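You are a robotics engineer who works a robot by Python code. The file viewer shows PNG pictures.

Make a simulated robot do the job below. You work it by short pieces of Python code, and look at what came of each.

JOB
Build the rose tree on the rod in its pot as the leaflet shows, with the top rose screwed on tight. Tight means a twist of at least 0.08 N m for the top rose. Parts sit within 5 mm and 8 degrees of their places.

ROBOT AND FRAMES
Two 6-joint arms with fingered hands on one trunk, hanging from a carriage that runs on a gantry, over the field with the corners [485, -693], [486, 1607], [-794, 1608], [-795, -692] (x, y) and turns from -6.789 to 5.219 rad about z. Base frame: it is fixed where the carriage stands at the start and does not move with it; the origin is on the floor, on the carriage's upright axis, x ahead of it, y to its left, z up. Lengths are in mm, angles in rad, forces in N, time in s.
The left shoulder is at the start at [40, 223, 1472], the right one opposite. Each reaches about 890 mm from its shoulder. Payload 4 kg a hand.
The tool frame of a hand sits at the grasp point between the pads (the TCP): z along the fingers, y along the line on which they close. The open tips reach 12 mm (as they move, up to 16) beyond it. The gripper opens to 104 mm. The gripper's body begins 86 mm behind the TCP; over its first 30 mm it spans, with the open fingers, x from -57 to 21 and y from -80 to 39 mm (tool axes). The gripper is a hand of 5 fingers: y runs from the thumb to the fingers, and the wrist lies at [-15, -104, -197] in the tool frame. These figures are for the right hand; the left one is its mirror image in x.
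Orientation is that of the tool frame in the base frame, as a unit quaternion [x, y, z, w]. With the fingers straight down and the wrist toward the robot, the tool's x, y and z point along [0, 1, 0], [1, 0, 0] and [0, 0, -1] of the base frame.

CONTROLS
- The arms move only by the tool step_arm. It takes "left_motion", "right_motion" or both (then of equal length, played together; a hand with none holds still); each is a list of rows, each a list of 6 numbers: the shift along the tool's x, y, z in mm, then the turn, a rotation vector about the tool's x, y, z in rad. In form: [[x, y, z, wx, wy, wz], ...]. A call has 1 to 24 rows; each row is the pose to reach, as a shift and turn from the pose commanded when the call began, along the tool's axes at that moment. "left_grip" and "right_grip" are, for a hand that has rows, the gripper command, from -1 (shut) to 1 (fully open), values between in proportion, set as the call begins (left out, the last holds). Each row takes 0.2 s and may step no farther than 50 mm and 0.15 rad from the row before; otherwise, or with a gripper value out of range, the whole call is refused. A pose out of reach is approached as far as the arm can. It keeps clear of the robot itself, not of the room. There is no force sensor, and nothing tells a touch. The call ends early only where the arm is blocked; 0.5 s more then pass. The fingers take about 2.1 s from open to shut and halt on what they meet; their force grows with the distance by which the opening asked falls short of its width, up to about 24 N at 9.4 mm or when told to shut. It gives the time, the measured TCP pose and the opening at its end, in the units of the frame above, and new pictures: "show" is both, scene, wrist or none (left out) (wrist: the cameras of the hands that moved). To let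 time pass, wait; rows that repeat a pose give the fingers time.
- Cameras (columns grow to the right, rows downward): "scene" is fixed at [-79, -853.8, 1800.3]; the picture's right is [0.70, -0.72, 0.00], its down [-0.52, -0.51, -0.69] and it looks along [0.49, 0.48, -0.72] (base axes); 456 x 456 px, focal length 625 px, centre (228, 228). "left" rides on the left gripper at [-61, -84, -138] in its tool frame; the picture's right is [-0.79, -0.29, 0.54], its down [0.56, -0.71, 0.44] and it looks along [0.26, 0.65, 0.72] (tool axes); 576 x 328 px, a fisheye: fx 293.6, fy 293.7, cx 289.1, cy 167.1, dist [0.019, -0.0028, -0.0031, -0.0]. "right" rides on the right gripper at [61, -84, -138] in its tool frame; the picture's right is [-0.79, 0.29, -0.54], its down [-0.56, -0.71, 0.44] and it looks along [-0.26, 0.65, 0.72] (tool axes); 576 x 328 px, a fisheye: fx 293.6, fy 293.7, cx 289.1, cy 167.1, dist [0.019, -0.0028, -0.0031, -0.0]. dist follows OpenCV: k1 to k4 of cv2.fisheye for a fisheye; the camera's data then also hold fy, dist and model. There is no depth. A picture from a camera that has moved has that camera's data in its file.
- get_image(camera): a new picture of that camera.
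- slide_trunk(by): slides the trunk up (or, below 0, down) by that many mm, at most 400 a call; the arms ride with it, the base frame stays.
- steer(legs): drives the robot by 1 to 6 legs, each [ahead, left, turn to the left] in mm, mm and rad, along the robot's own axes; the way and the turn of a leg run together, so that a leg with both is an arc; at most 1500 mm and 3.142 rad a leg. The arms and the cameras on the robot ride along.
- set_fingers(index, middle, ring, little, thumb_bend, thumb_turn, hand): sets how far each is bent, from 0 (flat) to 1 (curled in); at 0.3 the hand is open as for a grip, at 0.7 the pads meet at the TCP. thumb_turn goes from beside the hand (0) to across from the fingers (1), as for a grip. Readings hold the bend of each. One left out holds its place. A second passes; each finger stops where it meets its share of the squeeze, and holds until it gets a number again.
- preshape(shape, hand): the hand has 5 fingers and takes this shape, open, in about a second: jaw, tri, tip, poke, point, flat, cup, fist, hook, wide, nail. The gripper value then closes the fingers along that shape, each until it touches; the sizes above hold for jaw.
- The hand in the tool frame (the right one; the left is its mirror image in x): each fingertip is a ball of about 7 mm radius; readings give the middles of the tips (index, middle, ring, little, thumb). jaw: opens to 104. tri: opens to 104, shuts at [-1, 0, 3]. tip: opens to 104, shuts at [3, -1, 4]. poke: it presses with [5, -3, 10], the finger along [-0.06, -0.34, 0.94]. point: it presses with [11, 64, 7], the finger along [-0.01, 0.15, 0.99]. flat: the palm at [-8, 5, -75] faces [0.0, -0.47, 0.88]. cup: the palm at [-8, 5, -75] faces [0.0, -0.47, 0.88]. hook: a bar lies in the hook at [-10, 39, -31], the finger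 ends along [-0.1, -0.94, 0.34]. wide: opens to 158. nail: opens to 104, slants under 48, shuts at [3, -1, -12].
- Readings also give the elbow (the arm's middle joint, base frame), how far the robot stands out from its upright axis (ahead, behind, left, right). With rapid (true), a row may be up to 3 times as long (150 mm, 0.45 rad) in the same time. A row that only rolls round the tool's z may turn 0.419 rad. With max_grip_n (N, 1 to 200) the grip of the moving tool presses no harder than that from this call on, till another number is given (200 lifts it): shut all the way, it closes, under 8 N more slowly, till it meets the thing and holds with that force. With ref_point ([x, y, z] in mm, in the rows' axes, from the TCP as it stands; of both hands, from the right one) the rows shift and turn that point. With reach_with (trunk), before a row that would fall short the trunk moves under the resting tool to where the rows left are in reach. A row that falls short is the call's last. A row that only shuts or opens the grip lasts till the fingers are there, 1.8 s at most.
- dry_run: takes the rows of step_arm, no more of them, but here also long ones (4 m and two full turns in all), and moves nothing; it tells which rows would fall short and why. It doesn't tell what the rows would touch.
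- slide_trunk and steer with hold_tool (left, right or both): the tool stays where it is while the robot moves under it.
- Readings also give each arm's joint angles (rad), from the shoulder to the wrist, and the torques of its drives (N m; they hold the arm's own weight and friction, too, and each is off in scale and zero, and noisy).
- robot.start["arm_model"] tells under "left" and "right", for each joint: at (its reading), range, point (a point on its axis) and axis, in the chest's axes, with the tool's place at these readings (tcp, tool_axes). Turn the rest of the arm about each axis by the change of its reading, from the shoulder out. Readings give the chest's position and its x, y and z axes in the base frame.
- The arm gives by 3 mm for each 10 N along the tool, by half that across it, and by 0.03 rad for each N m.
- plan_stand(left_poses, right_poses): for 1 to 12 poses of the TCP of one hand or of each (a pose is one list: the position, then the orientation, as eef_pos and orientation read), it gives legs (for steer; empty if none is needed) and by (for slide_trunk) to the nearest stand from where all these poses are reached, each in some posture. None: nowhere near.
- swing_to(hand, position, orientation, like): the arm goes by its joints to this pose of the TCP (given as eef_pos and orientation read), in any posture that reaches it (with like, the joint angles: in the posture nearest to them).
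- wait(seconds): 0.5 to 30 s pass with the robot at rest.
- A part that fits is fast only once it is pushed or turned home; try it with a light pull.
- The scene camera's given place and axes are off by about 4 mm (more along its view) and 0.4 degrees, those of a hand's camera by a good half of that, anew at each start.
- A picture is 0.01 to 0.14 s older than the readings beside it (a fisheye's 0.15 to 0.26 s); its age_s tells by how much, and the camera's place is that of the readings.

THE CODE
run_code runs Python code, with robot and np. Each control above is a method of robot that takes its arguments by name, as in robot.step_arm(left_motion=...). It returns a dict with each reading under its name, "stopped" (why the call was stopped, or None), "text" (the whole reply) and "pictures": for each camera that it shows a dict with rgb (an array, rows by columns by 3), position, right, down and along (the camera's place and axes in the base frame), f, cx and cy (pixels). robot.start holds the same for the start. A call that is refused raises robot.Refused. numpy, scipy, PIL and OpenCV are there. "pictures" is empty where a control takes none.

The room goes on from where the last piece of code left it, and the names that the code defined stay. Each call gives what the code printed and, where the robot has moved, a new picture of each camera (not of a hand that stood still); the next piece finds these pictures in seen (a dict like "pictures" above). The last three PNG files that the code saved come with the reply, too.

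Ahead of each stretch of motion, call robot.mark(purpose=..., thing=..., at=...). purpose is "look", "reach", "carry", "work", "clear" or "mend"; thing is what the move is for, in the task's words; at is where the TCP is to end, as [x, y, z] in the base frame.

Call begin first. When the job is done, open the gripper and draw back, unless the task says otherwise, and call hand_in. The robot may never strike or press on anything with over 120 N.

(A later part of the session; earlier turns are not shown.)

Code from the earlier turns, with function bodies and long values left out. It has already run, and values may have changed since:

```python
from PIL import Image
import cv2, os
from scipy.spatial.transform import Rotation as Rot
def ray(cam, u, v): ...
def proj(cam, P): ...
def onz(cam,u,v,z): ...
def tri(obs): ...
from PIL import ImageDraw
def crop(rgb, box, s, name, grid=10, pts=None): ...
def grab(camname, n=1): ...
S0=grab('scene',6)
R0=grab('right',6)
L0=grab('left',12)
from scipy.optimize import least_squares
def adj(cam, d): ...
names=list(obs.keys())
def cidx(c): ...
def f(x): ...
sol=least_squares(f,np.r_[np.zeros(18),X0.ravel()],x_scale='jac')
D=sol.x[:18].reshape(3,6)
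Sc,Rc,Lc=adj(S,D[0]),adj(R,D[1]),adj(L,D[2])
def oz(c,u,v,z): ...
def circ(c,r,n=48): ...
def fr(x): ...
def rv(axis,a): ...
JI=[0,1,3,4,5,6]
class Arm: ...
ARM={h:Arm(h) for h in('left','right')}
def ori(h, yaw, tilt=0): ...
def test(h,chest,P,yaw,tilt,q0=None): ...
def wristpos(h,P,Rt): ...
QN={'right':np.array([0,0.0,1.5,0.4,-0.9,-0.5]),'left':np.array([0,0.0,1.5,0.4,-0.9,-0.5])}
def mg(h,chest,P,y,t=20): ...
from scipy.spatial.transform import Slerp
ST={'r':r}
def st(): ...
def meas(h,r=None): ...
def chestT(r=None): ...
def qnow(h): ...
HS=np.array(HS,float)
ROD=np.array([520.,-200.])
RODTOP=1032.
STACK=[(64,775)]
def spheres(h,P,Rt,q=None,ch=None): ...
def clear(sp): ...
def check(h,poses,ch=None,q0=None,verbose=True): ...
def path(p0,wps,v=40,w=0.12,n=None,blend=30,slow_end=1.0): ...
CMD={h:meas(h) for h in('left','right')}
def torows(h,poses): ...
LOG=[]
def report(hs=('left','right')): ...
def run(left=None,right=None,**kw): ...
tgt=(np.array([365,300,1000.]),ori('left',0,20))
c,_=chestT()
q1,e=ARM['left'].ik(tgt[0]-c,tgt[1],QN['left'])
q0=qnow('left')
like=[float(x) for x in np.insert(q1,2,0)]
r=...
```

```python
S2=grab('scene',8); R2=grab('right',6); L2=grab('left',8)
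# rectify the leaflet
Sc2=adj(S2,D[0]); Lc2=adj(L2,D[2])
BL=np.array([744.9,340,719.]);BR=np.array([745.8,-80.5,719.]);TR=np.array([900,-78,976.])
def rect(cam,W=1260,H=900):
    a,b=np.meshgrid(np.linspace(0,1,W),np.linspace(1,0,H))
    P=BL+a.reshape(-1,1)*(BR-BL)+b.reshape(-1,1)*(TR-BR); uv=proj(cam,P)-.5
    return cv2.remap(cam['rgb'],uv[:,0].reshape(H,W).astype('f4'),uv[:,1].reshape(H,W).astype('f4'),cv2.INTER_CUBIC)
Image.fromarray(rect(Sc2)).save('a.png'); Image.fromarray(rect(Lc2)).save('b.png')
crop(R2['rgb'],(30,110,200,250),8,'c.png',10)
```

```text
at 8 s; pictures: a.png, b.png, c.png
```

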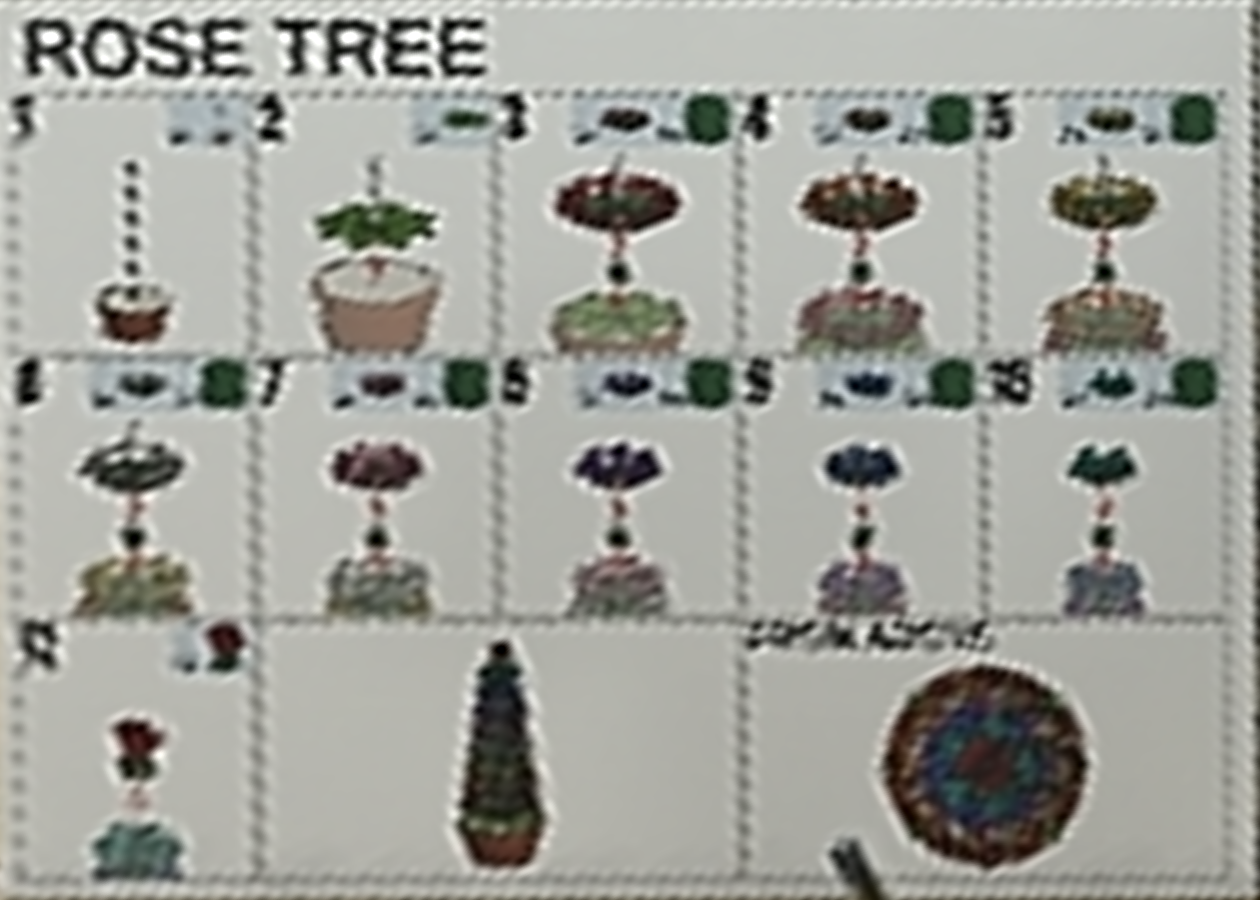

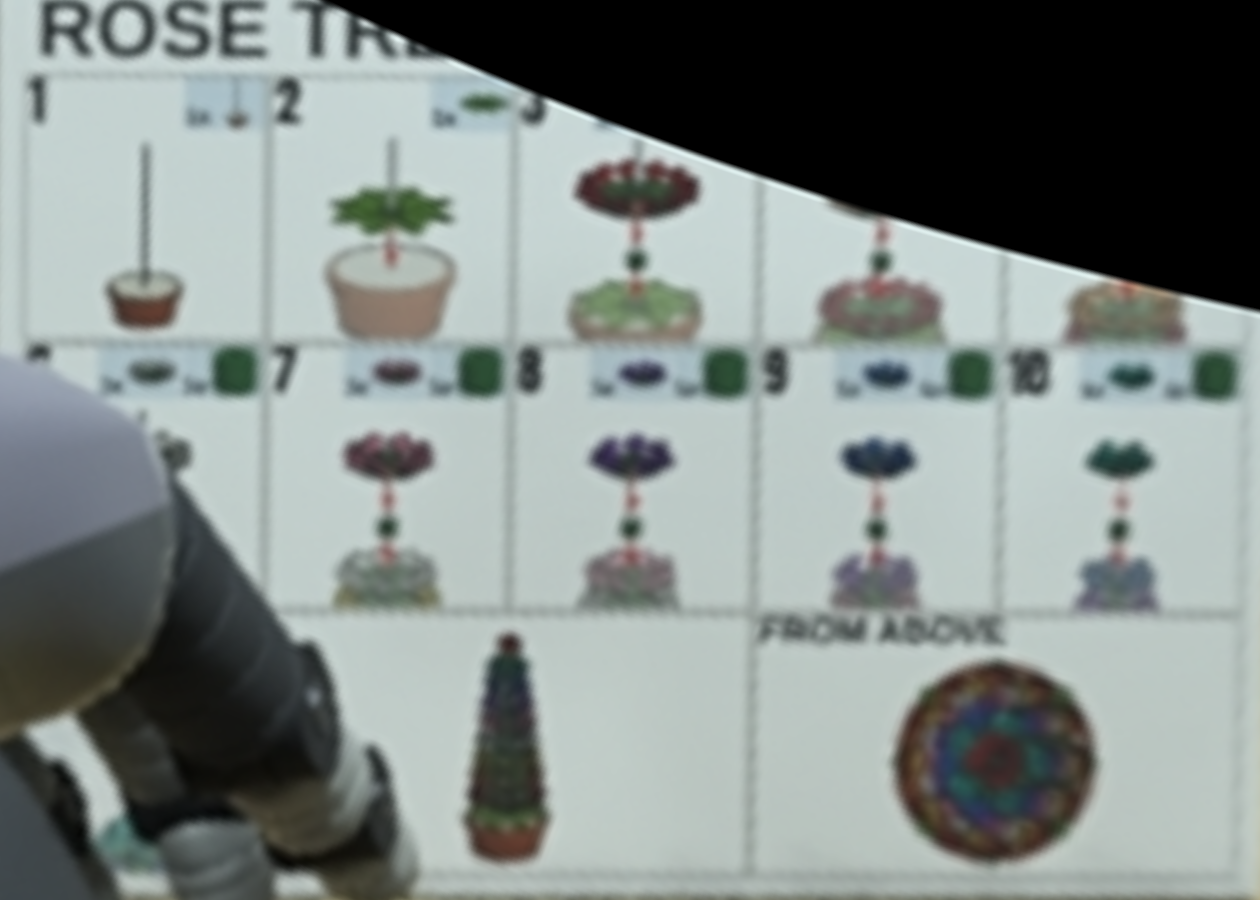

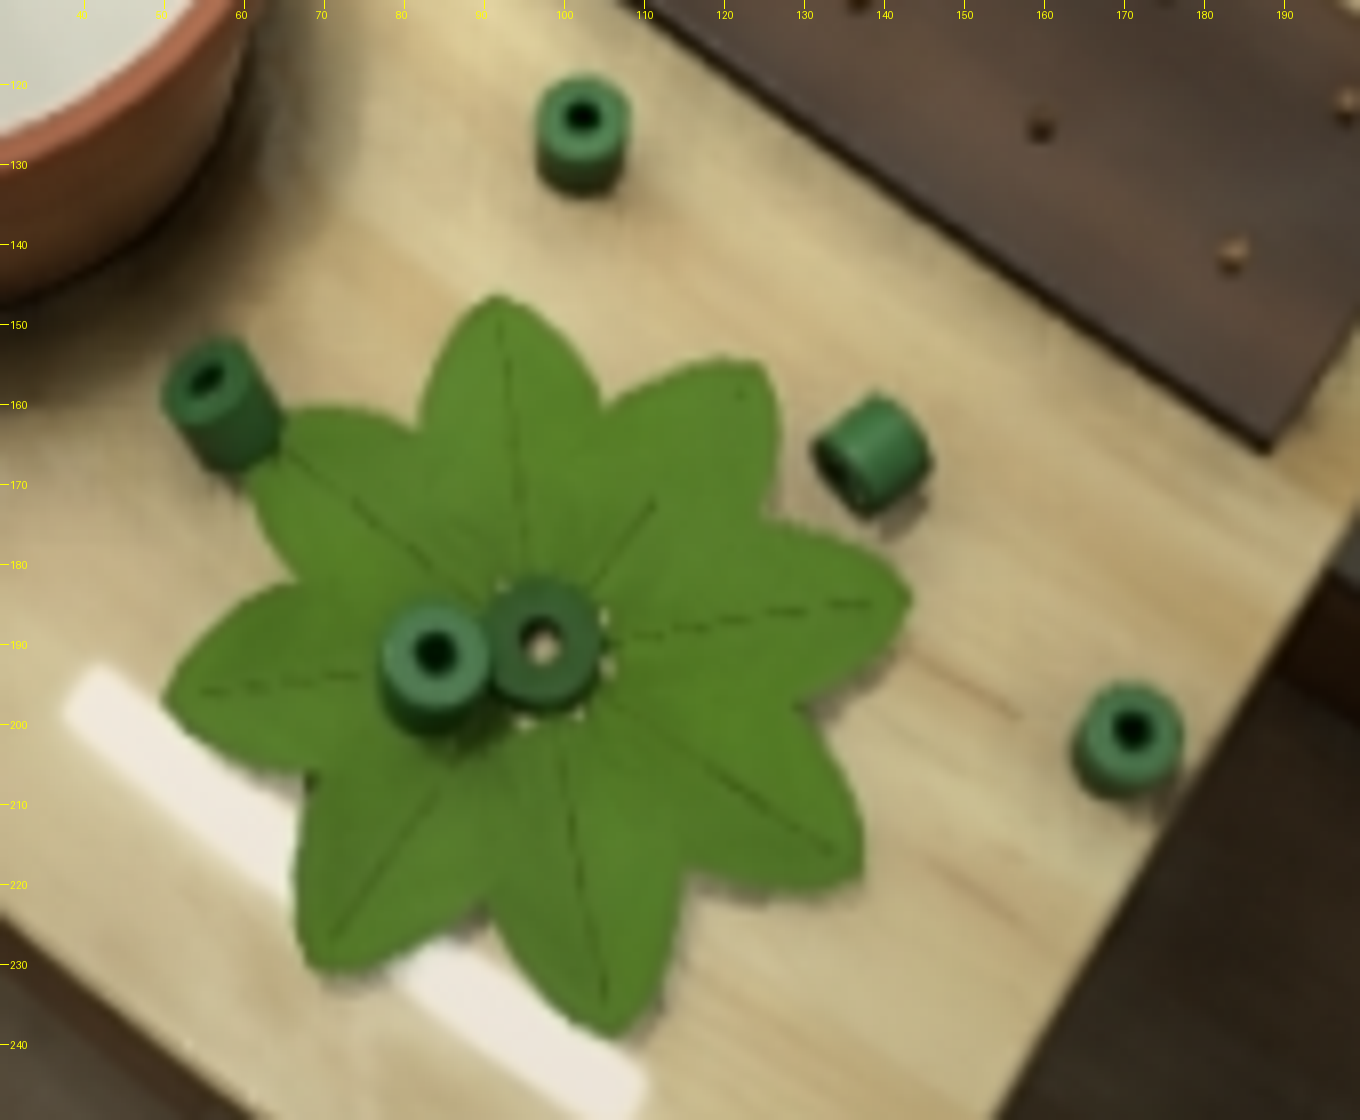

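```python
def blob(cam,uv,rad,sign=-1):
    g=cam['rgb'].astype(float)@[0.3,0.6,0.1]*sign
    u,v=uv; K=4
    for it in range(3):
        n=int(rad*1.6*K)+1; o=np.arange(-n,n+1)/K; U,V=np.meshgrid(u+o,v+o)
        p=cv2.remap(g.astype('f4'),(U-.5).astype('f4'),(V-.5).astype('f4'),cv2.INTER_CUBIC); d=np.hypot(U-u,V-v)
        pk=p[d<rad].max(); bg=np.median(p[(d>rad*1.1)&(d<rad*1.6)])
        w=np.clip(p-(bg+0.45*(pk-bg)),0,None)*(d<rad*1.15)
        if w.sum()<=0: return None
        u,v=(w*U).sum()/w.sum(),(w*V).sum()/w.sum()
    return np.array([u,v])
VIEWS={'S0':(S0,'scene'),'R0':(R0,'right'),'L0':(L0,'left'),'R2':(R2,'right'),'L2':(L2,'left')}
PTS={k:p for k,p in zip(names,sol.x[18:].reshape(-1,3)) if k not in('rose','sp_lie','boardc1','leafletc','tablec1','tablec2','leafhub')}
PTS.update(red=np.array([503.6,234.5,733]),pink=np.array([654.2,247.1,733]),yellow=np.array([660.2,101.8,733]),purple=np.array([487.8,91.7,733]),teal=np.array([467.3,-73.4,733]),sp8=np.array([577.7,-303.6,732.3]))
for i,(u,v) in enumerate([(229.5,107.8),(248,120.6),(181.3,96),(200.6,108.2),(219.4,122.2),(238.7,134.9)]): PTS['pin%d'%(i+3)]=oz(Rc,u,v,729.7)
HE={'scene':D[0].copy(),'right':D[1].copy(),'left':D[2].copy()}; VD={}
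def cam_(vn): 
    c,k=VIEWS[vn]; return adj(adj(c,HE[k]),VD.get(vn,np.zeros(6)))
def tiles(vn,keys,uvs=None,half=12,s=8):
    c=cam_(vn); ims=[]
    for k in keys:
        uv=proj(c,PTS[k]) if uvs is None else uvs[k]
        im=crop(c['rgb'],(uv[0]-half,uv[1]-half,round(uv[0]-half)+2*half,round(uv[1]-half)+2*half),s,None,0,uv-.5); ImageDraw.Draw(im).text((2,2),vn+' '+k,fill=(255,255,255)); ims.append(im)
    return ims
def sheet(ims,name,cols=8):
    w=max(i.width for i in ims); h=max(i.height for i in ims); rows=(len(ims)+cols-1)//cols
    o=Image.new('RGB',(w*min(cols,len(ims)),h*rows))
    for i,im in enumerate(ims): o.paste(im,((i%cols)*w,(i//cols)*h))
    o.save(name)
def detect(vn,keys=None):
    c=cam_(vn); out={}; H,W=c['rgb'].shape[:2]
    for k in keys or PTS:
        if (PTS[k]-c['position'])@c['along']<=0: continue
        uv=proj(c,PTS[k]); 
        if not(5<uv[0]<W-5 and 4<uv[1]<H-5): continue
        sc=c['f']/np.linalg.norm(PTS[k]-c['position'])
        b=blob(c,uv,max(1.7,4.2*sc),1 if k.startswith('pin') else -1)
        if b is not None: out[k]=b
    return out
DET={vn:detect(vn) for vn in VIEWS}
ims=[]
for vn in VIEWS: ims+=tiles(vn,list(DET[vn]),DET[vn],10,6)
sheet(ims,'a.png',12)
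```

```text
at 8 s; pictures: a.png
```

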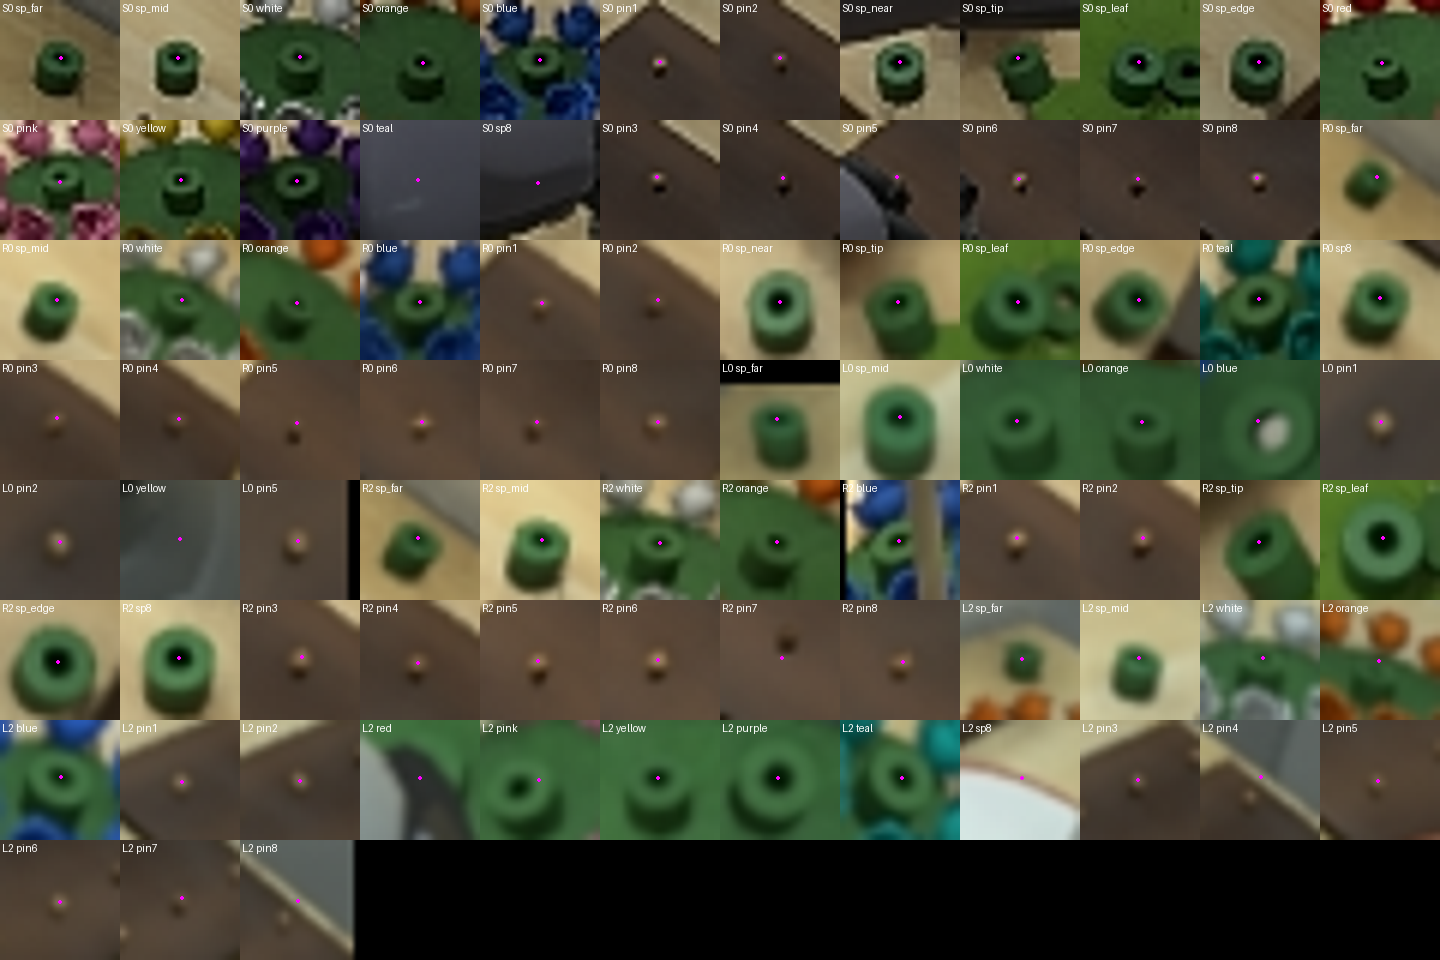

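```python
bad={'S0':['teal','sp8','pin5'],'R0':['sp_far','pin5','orange'],'L0':['blue','yellow'],'R2':['blue','pin7'],'L2':['red','pink','sp8','pin4','pin8','orange']}
OBS=[]
for vn in DET:
    for k,uv in DET[vn].items():
        if k not in bad[vn]: OBS.append((vn,k,uv,0.45 if (vn=='S0' or k.startswith('pin')) else 0.3))
OBS.append(('L0','blue',np.array([430.7,288.5]),0.4))
c=cam_('L2'); OBS.append(('L2','pink',blob(c,DET['L2']['pink']+[-3.3,1.3],3),0.3))
c=adj(S2,HE['scene']); OBS.append(('S0','teal',blob(c,proj(c,PTS['teal']),1.8),0.45))
GROUPS=[['sp_far','sp_mid','sp_near','sp_edge','sp8'],['red','pink','yellow','purple','teal','blue','white','orange'],['pin%d'%i for i in range(1,9)]]
def BA(verbose=True):
    from scipy.sparse import lil_matrix
    keys=sorted({k for _,k,_,_ in OBS}); vs=[v for v in VIEWS if VIEWS[v][1]!='scene' and any(o[0]==v for o in OBS)]
    hk=['scene','right','left']; n0=18+6*len(vs)
    x0=np.r_[np.concatenate([HE[k] for k in hk]),np.concatenate([VD.get(v,np.zeros(6)) for v in vs]),np.concatenate([PTS[k] for k in keys])]
    byv={}
    for vn,k,uv,s in OBS: byv.setdefault(vn,[]).append((keys.index(k),uv,s))
    byv={v:(np.array([o[0] for o in l]),np.array([o[1] for o in l]),np.array([o[2] for o in l])) for v,l in byv.items()}
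    Xp=np.array([PTS[k] for k in keys])
    def f(x,det=False):
        H=x[:18].reshape(3,6); V=x[18:n0].reshape(-1,6); X=x[n0:].reshape(-1,3); r=[]; dd={}
        for vn,(idx,uv,s) in byv.items():
            c,k=VIEWS[vn]; c=adj(c,H[hk.index(k)])
            if vn in vs: c=adj(c,V[vs.index(vn)])
            e=np.atleast_2d(proj(c,X[idx]))-uv; dd[vn]=(idx,e); r.append((e/s[:,None]).ravel())
        if det: return dd
        r+=[H[0,:3]/[3,3,6],H[0,3:]/0.006,H[1:,:3].ravel()/2,H[1:,3:].ravel()/0.0035,V[:,:3].ravel()/0.45,V[:,3:].ravel()/0.0012,(X-Xp).ravel()/100]
        for g in GROUPS:
            z=X[[keys.index(k) for k in g if k in keys],2]; r.append((z-z.mean())/0.15)
        return np.concatenate(r)
    s=least_squares(f,x0,x_scale='jac',loss='soft_l1',f_scale=2,max_nfev=25)
    x=s.x
    for i,k in enumerate(hk): HE[k]=x[6*i:6*i+6]
    for i,v in enumerate(vs): VD[v]=x[18+6*i:24+6*i]
    for i,k in enumerate(keys): PTS[k]=x[n0+3*i:n0+3*i+3]
    if verbose:
        for k in hk: print(k,HE[k][:3],1000*HE[k][3:])
        for vn,(idx,e) in f(x,True).items(): print(vn,'rms %.2f'%np.sqrt((e**2).mean()),VD.get(vn,np.zeros(6))*[1,1,1,1e3,1e3,1e3],[(keys[i],ee.round(1)) for i,ee in zip(idx,e) if np.abs(ee).max()>0.9])
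        print({k:PTS[k].round(1).tolist() for k in keys if not k.startswith('pin')})
BA()
```

```text
scene [1.71 0.91 0.75] [ 1.41 12.84 -5.08]
right [ 1.15  0.85 -0.46] [-1.15 -0.01  1.74]
left [-1.07  1.87  1.93] [ 0.91  1.41 -0.22]
S0 rms 0.15 [0. 0. 0. 0. 0. 0.] []
R0 rms 0.08 [-0.1  -0.11 -0.06  0.33 -0.48  0.1 ] []
L0 rms 0.10 [-0.24  0.12  0.1  -0.55 -0.92  0.24] []
R2 rms 0.07 [ 0.16  0.15  0.03 -0.47  0.48  0.1 ] []
L2 rms 0.30 [ 0.19 -0.03 -0.01  0.67  1.13 -0.27] [('sp_far', array([ 0.3, -1.4]))]
{'blue': [598.7, -37.3, 733.2], 'orange': [820.3, -346.2, 733.2], 'purple': [487.8, 92.5, 733.2], 'red': [505.3, 236.9, 733.2], 'sp8': [579.0, -303.1, 730.8], 'sp_edge': [543.9, -448.8, 730.8], 'sp_far': [905.8, -407.2, 730.8], 'sp_leaf': [483.5, -347.9, 736.1], 'sp_mid': [736.8, -246.4, 730.8], 'sp_near': [426.1, -203.0, 730.8], 'sp_tip': [496.5, -286.1, 733.9], 'teal': [467.5, -72.8, 733.2], 'white': [834.0, -198.4, 733.2], 'yellow': [662.4, 102.7, 733.2]}
at 8 s; pictures: none, as the robot has not moved
```

```python
def basis(a):
    a=a/np.linalg.norm(a); b=np.cross(a,[1,0,0] if abs(a[0])<0.9 else [0,1,0]); b/=np.linalg.norm(b); return b,np.cross(a,b)
def circ3(c,a,r,n=48):
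    b1,b2=basis(np.array(a,float)); t=np.linspace(0,2*np.pi,n,endpoint=False); return np.array(c)+r*(np.outer(np.cos(t),b1)+np.outer(np.sin(t),b2))
def hullsd(pts,Q):
    # signed distance of Q to convex hull of pts by support function
    t=np.linspace(0,2*np.pi,120,endpoint=False); N=np.stack([np.cos(t),np.sin(t)],1)
    return (Q@N.T-(pts@N.T).max(0)).max(1)
def sil(cam,uv,half,K=6):
    o=np.arange(-half*K,half*K+1)/K; U,V=np.meshgrid(uv[0]+o,uv[1]+o)
    p=cv2.remap(cam['rgb'].astype('f4'),(U-.5).astype('f4'),(V-.5).astype('f4'),cv2.INTER_CUBIC)
    red=p[...,0]; bg=np.percentile(red,75); fg=np.percentile(red,8)
    m=(red<(bg+fg+15)/2).astype('u1'); cs,_=cv2.findContours(m,cv2.RETR_EXTERNAL,cv2.CHAIN_APPROX_NONE)
    c=max(cs,key=lambda c:cv2.pointPolygonTest(c,(float(half*K),float(half*K)),True))[::4,0]
    return np.c_[U[0,c[:,0]],V[c[:,1],0]]
def cylpts(top,a,r,h): return np.r_[circ3(top,a,r),circ3(np.array(top)-h*np.array(a)/np.linalg.norm(a),a,r)]
for k,vns in (('sp8',['R0','R2']),('sp_mid',['L0','R2']),('sp_near',['R0'])):
    for vn in vns:
        c=cam_(vn); Q=sil(c,proj(c,PTS[k]-[0,0,7]),11)
        s=least_squares(lambda x:hullsd(proj(c,cylpts(PTS[k],[0,0,1],x[0],x[1])),Q),[8,14],loss='soft_l1',f_scale=0.3); print(k,vn,s.x,s.fun.std())
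c=cam_('R2'); c0=cam_('R0'); cs=cam_('S0')
print('leaf tips')
for a,b,s_ in (((91.7,146.3),(168,137.5),(240,295.3)),((143.5,184.2),(211.3,168),(272.7,320)),((106,239.2),(185.6,210.2),(243,347.5)),((49.7,196.8),(137.5,176),(210,320.3))):
    print(tri([(c,a[0]+.5,a[1]+.5),(c0,b[0]+.5,b[1]+.5),(cs,s_[0]+.5,s_[1]+.5)]))
print('hub',tri([(c,97.2+.5,189.6+.5),(c0,176.2+.5,171+.5),(cs,241.7+.5,319.3+.5)]))
print('table corner',tri([(c,129.5+.5,293+.5),(c0,204.5+.5,251.5+.5),(cs,249.5+.5,380+.5)]))
crop(c['rgb'],(70,175,115,210),25,'a.png',5,proj(c,np.r_[cylpts(PTS['sp_leaf'],[0,0,1],8,14),circ3([499,-357.8,724],[0,0,1],9),circ3([499,-357.8,724],[0,0,1],3.5,16)])-.5)
```

```text
sp8 R0 [ 8.8  14.48] 0.2519996603783542
sp8 R2 [ 8.49 15.38] 0.26301383745846985
sp_mid L0 [ 8.55 14.13] 0.1669658335983426
sp_mid R2 [ 8.59 14.64] 0.2219369335837371
sp_near R0 [ 8.51 15.72] 0.1542422532722218
leaf tips
(array([ 544.44, -311.44,  723.25]), [array([-0.3,  0.2]), array([-0.1,  0.1]), array([ 0.3, -0.2])])
(array([ 544.79, -403.97,  722.37]), [array([-0.2,  0.2]), array([ 0.1, -0.2]), array([0. , 0.1])])
(array([ 453.33, -403.82,  719.05]), [array([0.3, 0.3]), array([ 0.1, -0.5]), array([-0.3,  0.2])])
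(array([ 453.1 , -310.88,  722.07]), [array([-0.1, -0.2]), array([-0.1,  0.3]), array([ 0.1, -0.1])])
hub (array([ 499.66, -357.27,  723.98]), [array([-0.1, -0.2]), array([0.1, 0. ]), array([-0. ,  0.1])])
table corner (array([ 411.31, -461.96,  714.78]), [array([-0.4,  0.3]), array([-0. , -0.2]), array([0.3, 0. ])])
at 8 s; pictures: a.png
```

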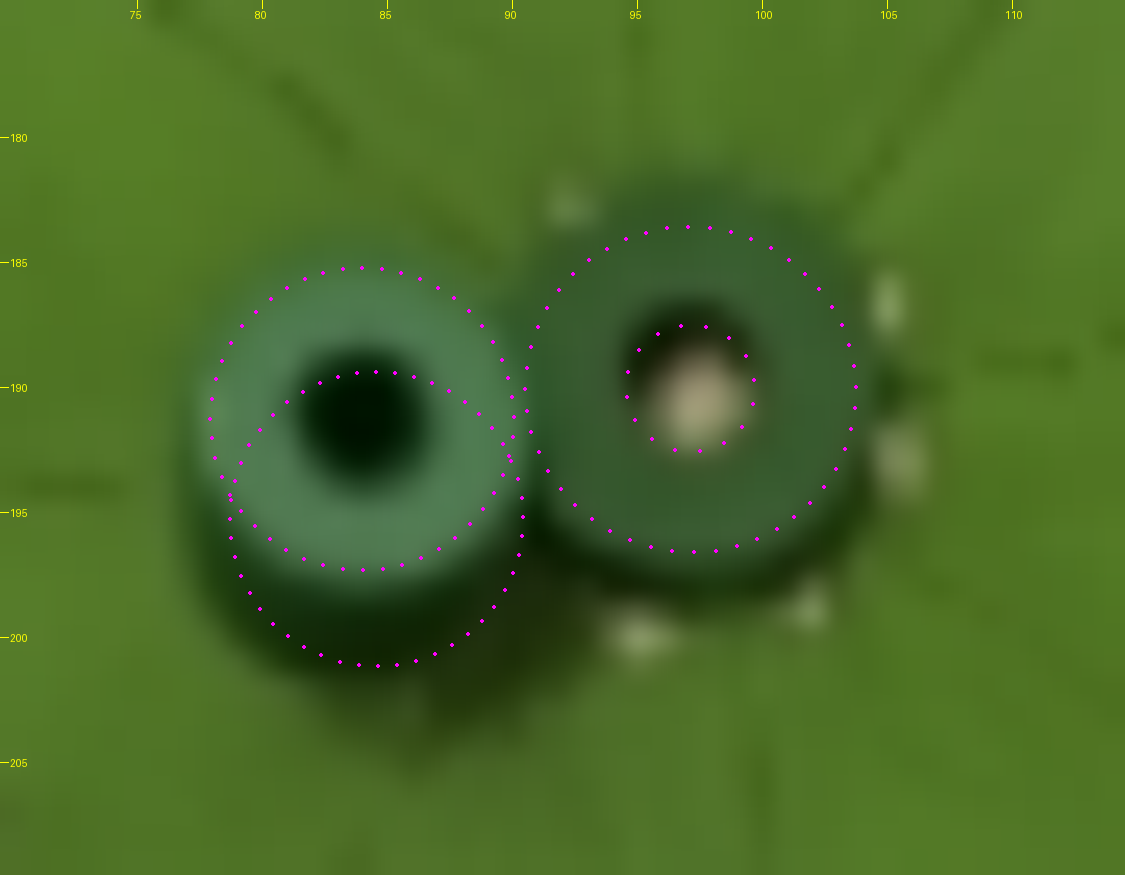

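```python
TZ=715.3
hd=rv([0,0,1],0.001)
CMD['right']=(meas('right')[0],hd@ori('right',0,0)); CMD['left']=(meas('left')[0],hd@ori('left',0,20))
def gv(w): return float(2*w/104-1)
PINCH={'right':np.array([3.5,0,4.5]),'left':np.array([-3.5,0,4.5])}
def pose(h,X,yaw,tilt=20,off=None):
    Rt=ori(h,yaw,tilt); return (np.array(X,float)-Rt@(PINCH[h] if off is None else off),Rt)
wr=[pose('right',[478,-375,850],40),pose('right',[483.5,-348,765],50)]
wl=[pose('left',[500,236,860],-10),pose('left',[505.3,236.9,770],-15)]
pr=path(CMD['right'],wr,v=42); pl=path(CMD['left'],wl,v=42,n=len(pr))
check('right',pr); check('left',pl)
robot.mark(purpose='reach',thing='spacer standing on the leaf (right hand), red rose ring (left hand)',at=[483,-348,765])
r=robot.preshape(shape='tip',hand='left'); ST['r']=r
r=run(left=pl,right=pr,left_grip=gv(36),right_grip=gv(34))
R3=grab('right',4); L3=grab('left',4)
crop(R3['rgb'],(120,100,360,328),5,'a.png',20); crop(L3['rgb'],(216,100,456,328),5,'b.png',20)
```

```text
right n 11 ikerr 0.0 margin 0.43 dq 0.28 {'rod': 116, 'stack': 58, 'table': 63, 'leaflet': 344, 'wall': 378} q [ 0.06  0.31  1.23  1.07 -1.27 -1.08]
left n 11 ikerr 0.0 margin 0.39 dq 0.10 {'rod': 414, 'stack': 360, 'table': 68, 'leaflet': 215, 'wall': 384} q [-0.12  0.35  1.41  1.01 -0.84 -0.53]
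left pos [507.1 241.8 772.2] meas-cmd [ 0.55  0.24 -0.83] rot mrad [-7.17 -2.74 -4.12] w 36.6 tips [-7.9, 24.4, 3.9] [-0.3, -26.1, 3.2]
right pos [ 486.4 -351.6  768.1] meas-cmd [-0.8  -0.5   0.07] rot mrad [ 0.67 -0.46 -2.68] w 33.8 tips [8.1, 24.8, 4.2] [-0.5, -25.0, 2.5]
t 11.4 stopped None chest [119.2, -71.5, 1422.7]
at 11 s; pictures: scene, right, left, a.png, b.png
```

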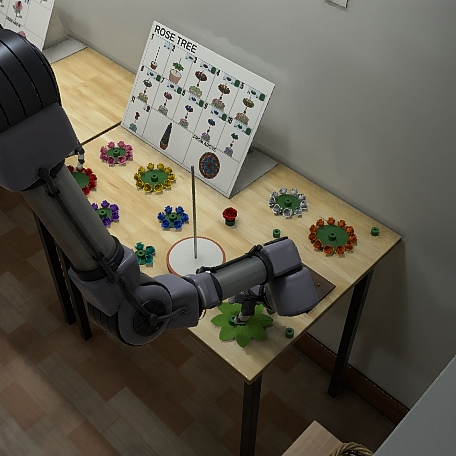

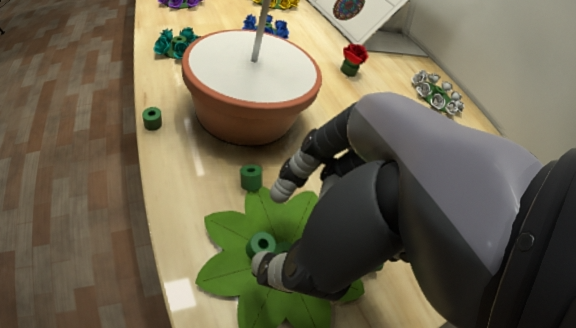

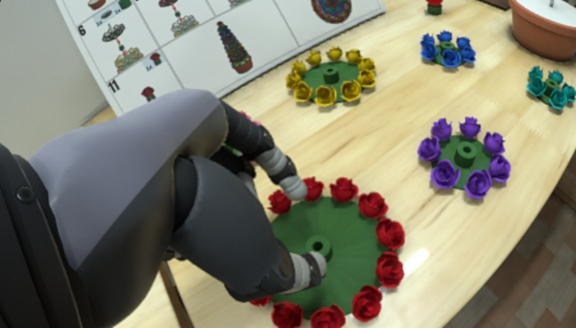

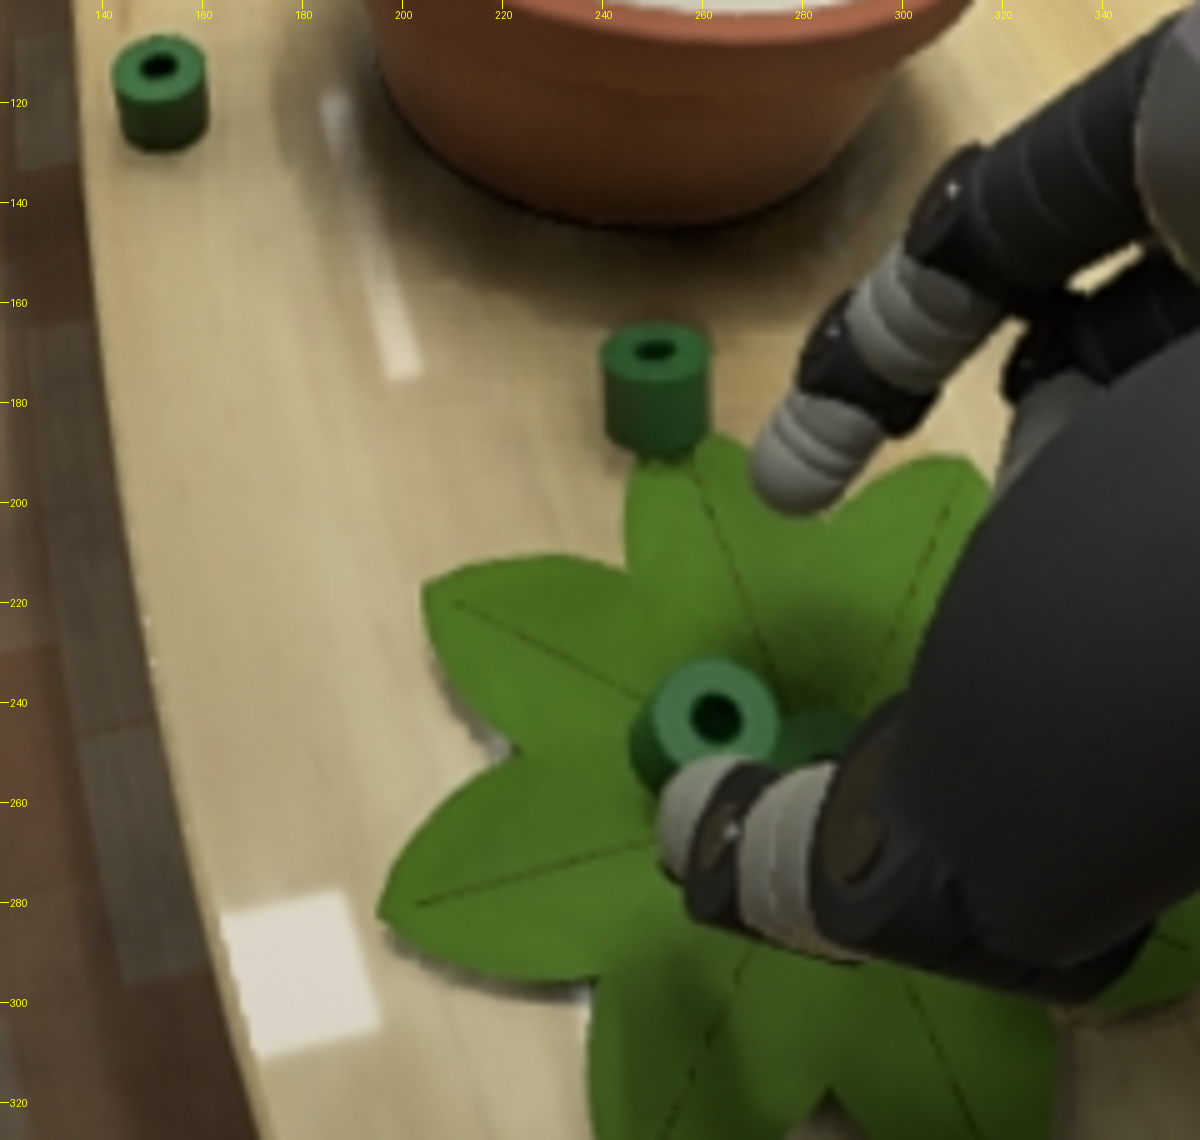

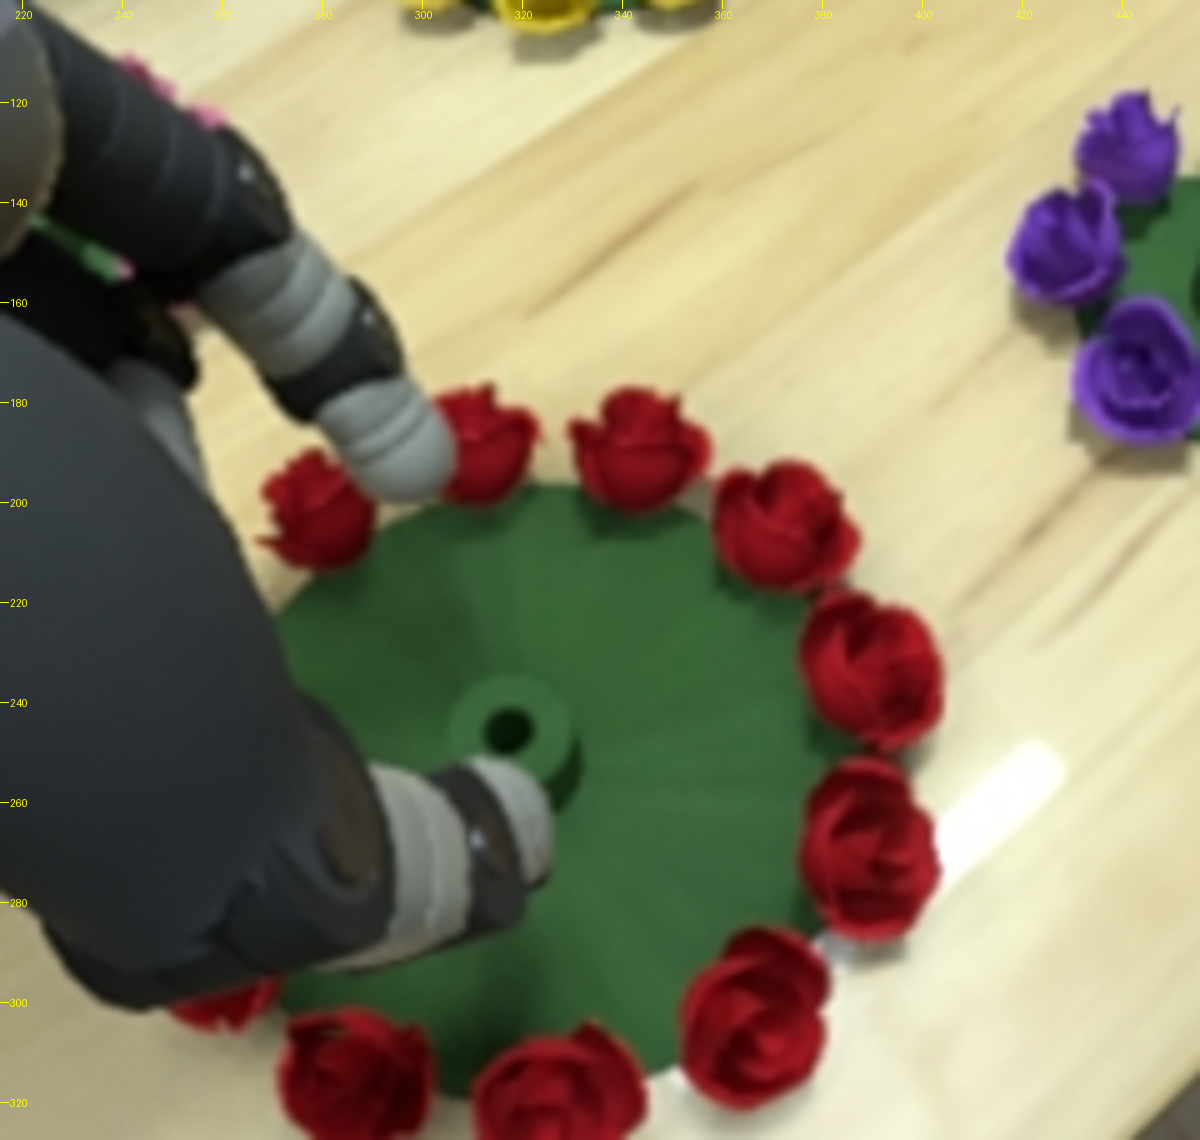

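```python
def addview(vn,cam,kind,keys,sig=0.3,name='a.png'):
    VIEWS[vn]=(cam,kind); d=detect(vn,keys); DET[vn]=d
    global OBS
    OBS=[o for o in OBS if o[0]!=vn]+[(vn,k,uv,sig) for k,uv in d.items()]
    return tiles(vn,list(d),d,16,5)
ims=addview('R3',R3,'right',['sp_leaf','sp_tip','sp_near'])+addview('L3',L3,'left',['red','yellow','purple','blue','teal'])
sheet(ims,'a.png'); BA()
def sample(cam,uv,ch=None):
    im=cam['rgb'].astype('f4'); uv=np.asarray(uv,'f4')
    return cv2.remap(im,uv[...,0]-.5,uv[...,1]-.5,cv2.INTER_CUBIC,borderMode=cv2.BORDER_REPLICATE)
def edges(cam,pts,nrm,rng=2.0,w=(0.3,0.6,0.1),sign=0):
    o=np.arange(-rng-.5,rng+.51,0.1); uv=pts[:,None,:]+o[None,:,None]*nrm[:,None,:]
    t=np.c_[-nrm[:,1],nrm[:,0]]
    p=sum(sample(cam,uv+a*t[:,None,:]) for a in(-.7,0,.7))/3
    g=p[:,10:]-p[:,:-10]; oo=o[5:-5]
    g=np.linalg.norm(g,axis=2) if sign==0 else sign*(g@np.array(w))
    i=g.argmax(1); pk=g.max(1)
    ww=np.clip(g-0.7*pk[:,None],0,None)*(np.abs(oo[None]-oo[i][:,None])<1.2); off=(ww*oo).sum(1)/np.maximum(ww.sum(1),1e-9)
    ok=(i>0)&(i<len(oo)-1)
    return pts+off[:,None]*nrm,pk*ok
def circ_edges(cam,C,a,r,n=48,rng=2.0,sign=0,w=(0.3,0.6,0.1)):
    p=proj(cam,circ3(C,a,r,n)); t=np.roll(p,-1,0)-np.roll(p,1,0); nr=np.c_[t[:,1],-t[:,0]]; nr/=np.linalg.norm(nr,axis=1)[:,None]
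    nr*=np.sign(((p-p.mean(0))*nr).sum(1))[:,None]
    return edges(cam,p,nr,rng,w,sign)
def onplane(cam,uv,C,a):
    out=[]
    for u,v in np.atleast_2d(uv):
        d=ray(cam,u,v); out.append(cam['position']+d*((C-cam['position'])@a)/(d@a))
    return np.array(out)
c3=cam_('R3'); c2=cam_('R2'); cl=cam_('L3')
for nm,c,k in (('R3',c3,'sp_leaf'),('L3',cl,'red'),('L3',cl,'purple')):
    for r0 in (3.6,9):
        e,s=circ_edges(c,PTS[k],[0,0,1],r0); X=onplane(c,e[s>8],PTS[k],np.array([0,0,1.]))
        print(nm,k,r0,np.percentile(np.linalg.norm(X-PTS[k],axis=1),[20,50,80]))
a=np.array([0.17,-0.1,1]); 
im1=crop(c3['rgb'],(240,225,295,270),14,None,5,proj(c3,cylpts(PTS['sp_leaf'],a,8.7,15.5))-.5)
im2=crop(c2['rgb'],(70,175,115,210),17,None,5,proj(c2,cylpts(PTS['sp_leaf'],a,8.7,15.5))-.5)
sheet([im1,im2],'b.png')
crop(cl['rgb'],(410,110,520,210),10,'c.png',10,proj(cl,np.r_[cylpts(PTS['purple'],[0,0,1],9,12),circ3(PTS['purple']-[0,0,17],[0,0,1],30)])-.5)
```

```text
scene [2.3  0.78 0.35] [ 0.79 13.17 -5.74]
right [ 2.35  0.56 -0.12] [-2.07  0.12  0.36]
left [0.01 1.57 2.06] [ 1.19  1.47 -0.3 ]
S0 rms 0.15 [0. 0. 0. 0. 0. 0.] []
R0 rms 0.09 [-0.14 -0.04 -0.05  0.07 -0.56  0.24] []
L0 rms 0.11 [-0.24 -0.01  0.08 -0.34 -0.87 -0.09] []
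R2 rms 0.08 [ 0.17  0.28  0.03 -0.64  0.49 -0.1 ] []
L2 rms 0.30 [ 0.27 -0.07  0.1   0.53  1.03 -0.4 ] [('sp_far', array([ 0.3, -1.4]))]
R3 rms 0.06 [ 0.07 -0.21  0.01  0.32  0.08 -0.1 ] []
L3 rms 0.06 [-0.03  0.16 -0.1  -0.04  0.04  0.46] []
{'blue': [598.9, -38.5, 732.8], 'orange': [820.5, -347.5, 732.9], 'purple': [488.0, 91.2, 732.9], 'red': [504.6, 234.6, 732.9], 'sp8': [579.3, -304.4, 730.5], 'sp_edge': [544.4, -450.2, 730.5], 'sp_far': [906.1, -408.5, 730.5], 'sp_leaf': [483.9, -349.2, 735.7], 'sp_mid': [737.0, -247.7, 730.6], 'sp_near': [426.5, -204.1, 730.5], 'sp_tip': [496.7, -287.3, 733.5], 'teal': [467.8, -74.1, 732.9], 'white': [834.2, -199.7, 732.9], 'yellow': [662.5, 101.3, 732.9]}
R3 sp_leaf 3.6 [3.54 3.62 3.75]
R3 sp_leaf 9 [8.39 8.49 8.58]
L3 red 3.6 [3.35 3.52 3.63]
L3 red 9 [8.44 8.72 8.95]
L3 purple 3.6 [3.23 3.36 3.49]
L3 purple 9 [8.6  8.91 9.11]
at 11 s; pictures: a.png, b.png, c.png
```

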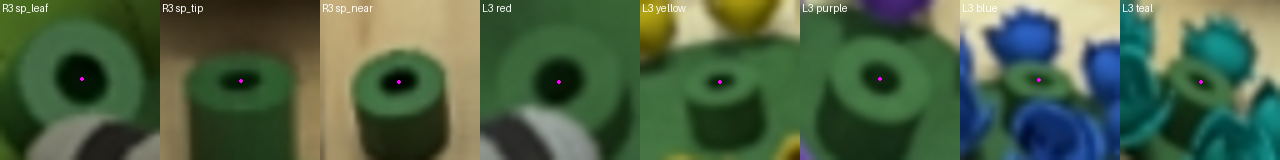

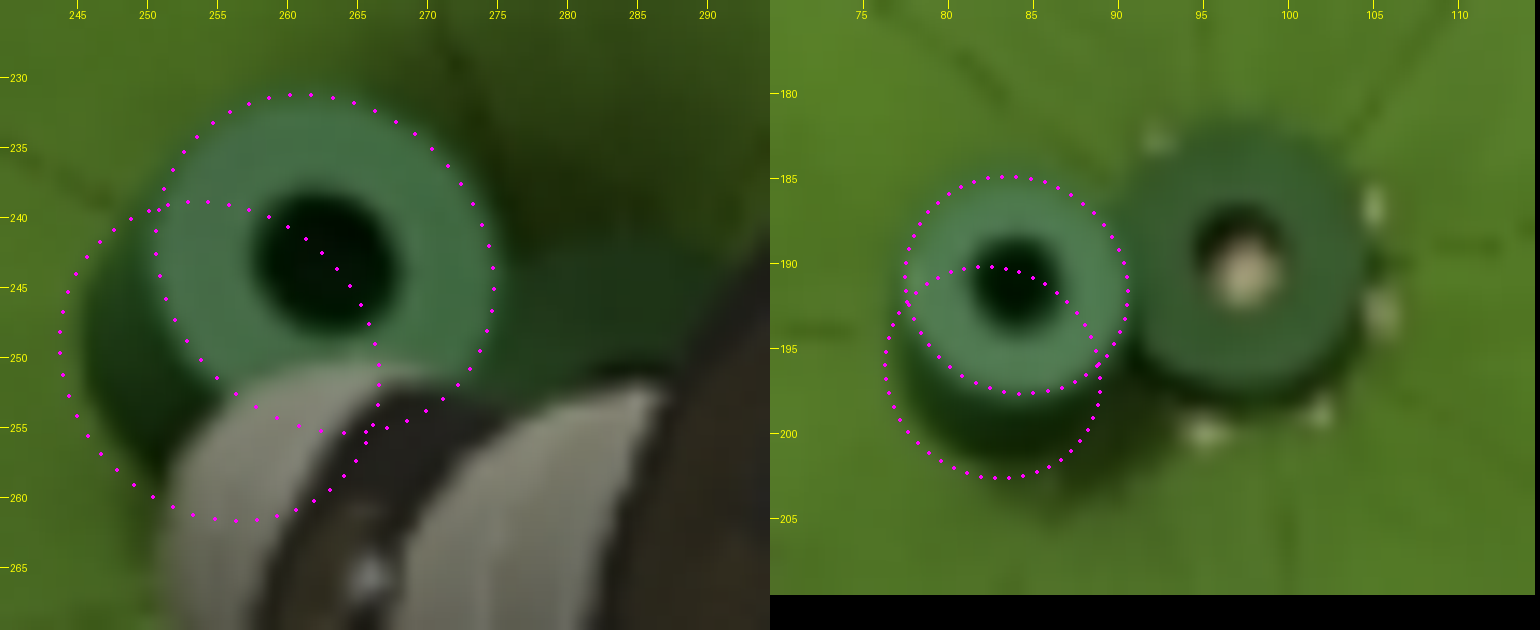

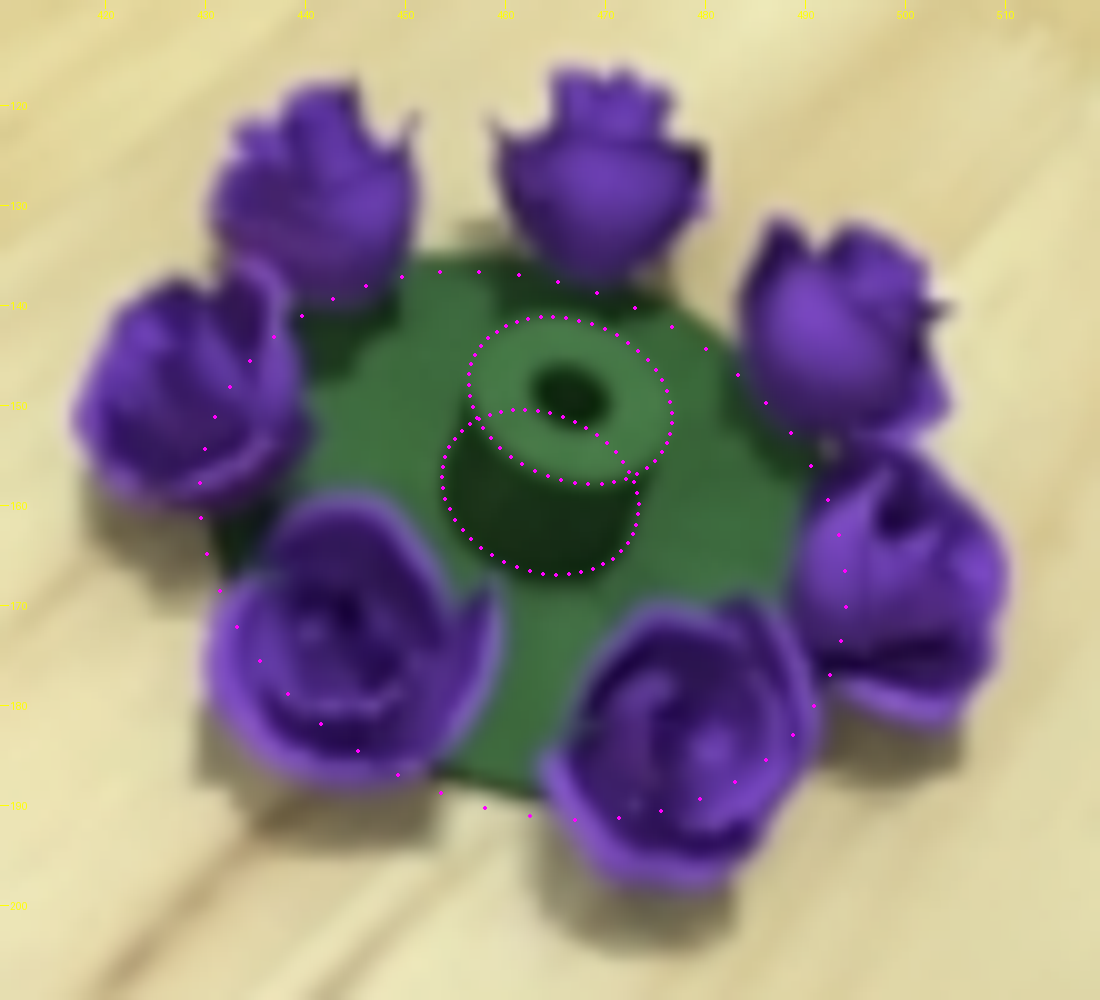

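```python
def rod_edges(c,xy,zs,r=3,rng=2.5,lean=(0,0)):
    out=[]
    for z in zs:
        C=np.array([xy[0]+lean[0]*(z-775),xy[1]+lean[1]*(z-775),z]); d=C-c['position']; s=np.cross(d,[0,0,1]); s/=np.linalg.norm(s)
        uv=proj(c,np.array([C-r*s,C+r*s,C+[0,0,1],C])); H,W=c['rgb'].shape[:2]
        if uv.min()<4 or uv[:,0].max()>W-4 or uv[:,1].max()>H-4: continue
        t=uv[2]-uv[3]; t/=np.linalg.norm(t); n=np.array([t[1],-t[0]]); n*=np.sign(n@(uv[1]-uv[0]))
        e,pk=edges(c,uv[:2],np.array([-n,n]),min(rng,np.linalg.norm(uv[1]-uv[0])*0.55))
        offs=[]
        for u,v in e:
            w=ray(c,u,v); nn=np.cross(w,[0,0,1]); nn/=np.linalg.norm(nn); offs.append((c['position']-C)@nn)
        out.append((z,offs[0],offs[1],pk.min(),s[0],s[1]))
    return np.array(out)
VIEWS['S2']=(S2,'scene')
for vn in ('R0','R2','R3','L2','S2'):
    c=cam_(vn); o=rod_edges(c,(521,-200.3),np.arange(785,1030,10),2.8)
    if len(o): print(vn,'side',o[0,4:]); print(np.c_[o[:,0],(o[:,1]+o[:,2])/2,o[:,2]-o[:,1],o[:,3]].T.round(1))
cs=cam_('S2')
for z in (1030,1035,1040,1045): print(z,proj(cs,[521,-200.3,z])-.5)
im1=crop(cs['rgb'],(180,155,205,185),25,None,5)
im2=crop(c3['rgb'],(225,0,295,75),10,None,10,proj(c3,np.r_[circ3([521,-200.3,772],[0,0,1],3,12),circ3([521,-200.3,800],[0,0,1],3,12)])-.5)
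sheet([im1,im2],'a.png')
```

```text
R0 side [ 0.58 -0.82]
[[785.  795.  805.  815.  825.  835.  845.  855.  865.  875.  885.  895.  905.  915.  925.  935. ]
 [  0.1  -0.1   0.1  -0.2   0.   -0.1   0.1  -0.   -0.    0.   -0.1  -0.    0.1  -0.1   0.   -0.1]
 [  5.6   5.6   5.6   5.9   5.6   5.3   5.8   5.8   5.2   5.5   5.5   5.6   5.6   5.6   5.5   5.5]
 [ 76.9  59.4  70.9  96.2  93.5  75.3 123.4 121.3 118.8 155.4 165.2 127.7 140.5  98.3  52.  138.2]]
R2 side [ 0.88 -0.48]
[[785.  795.  805.  815.  825.  835.  845.  855.  865.  875.  885.  895.  905. ]
 [ -0.4  -0.3  -0.3  -0.4  -0.4  -0.6  -0.2   0.8   0.8  -0.9   0.4  -0.2  -0.5]
 [  5.9   6.    6.    6.    6.    6.1   5.2   8.9   8.    7.1   8.4   5.8   5.6]
 [ 70.4  68.   75.9  90.6 112.8 112.6  30.5  53.3  42.2  48.9  34.2 163.5 132.1]]
R3 side [ 0.92 -0.4 ]
[[785.  795.  805.  815.  825. ]
 [ -0.3  -0.4  -0.5  -0.2  -0.6]
 [  5.6   5.7   6.2   6.    5.9]
 [ 83.   72.5  68.3  48.1  95.4]]
L2 side [-0.96 -0.28]
[[785.  795.  805. ]
 [  1.6   1.5   1.5]
 [  5.9   5.7   5.5]
 [ 45.6  48.7  62.6]]
S2 side [ 0.74 -0.67]
[[ 785.   795.   805.   815.   825.   835.   845.   855.   865.   875.   885.   895.   905.   915.   925.   935.   945.   955.   965.   975.   985.   995.
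  1005.  1015.  1025. ]
 [  -0.4   -0.7   -0.6   -0.4   -0.2   -0.1   -0.8   -0.5   -0.3   -0.2   -0.5   -0.5   -0.2   -0.1    0.    -0.4   -0.3   -0.5   -0.6   -0.4   -0.2   -0.2
    -0.4   -0.4   -0.8]
 [   4.4    6.     6.3    6.1    6.2    5.9    4.     4.2    4.2    4.3    5.6    6.     6.     5.7    5.5    4.3    4.1    5.     5.6    5.7    5.7    5.1
     4.3    4.5    5.4]
 [ 141.4  120.   155.2  163.7  161.4  144.7   78.7  122.8  136.3  138.1  121.6  209.6  242.4  176.4  163.6  165.2  191.5  167.6  235.5  298.1  242.   147.8
   112.5  138.2  163.2]]
1030 [192.43 167.99]
1035 [192.36 165.95]
1040 [192.29 163.9 ]
1045 [192.21 161.84]
at 11 s; pictures: a.png
```

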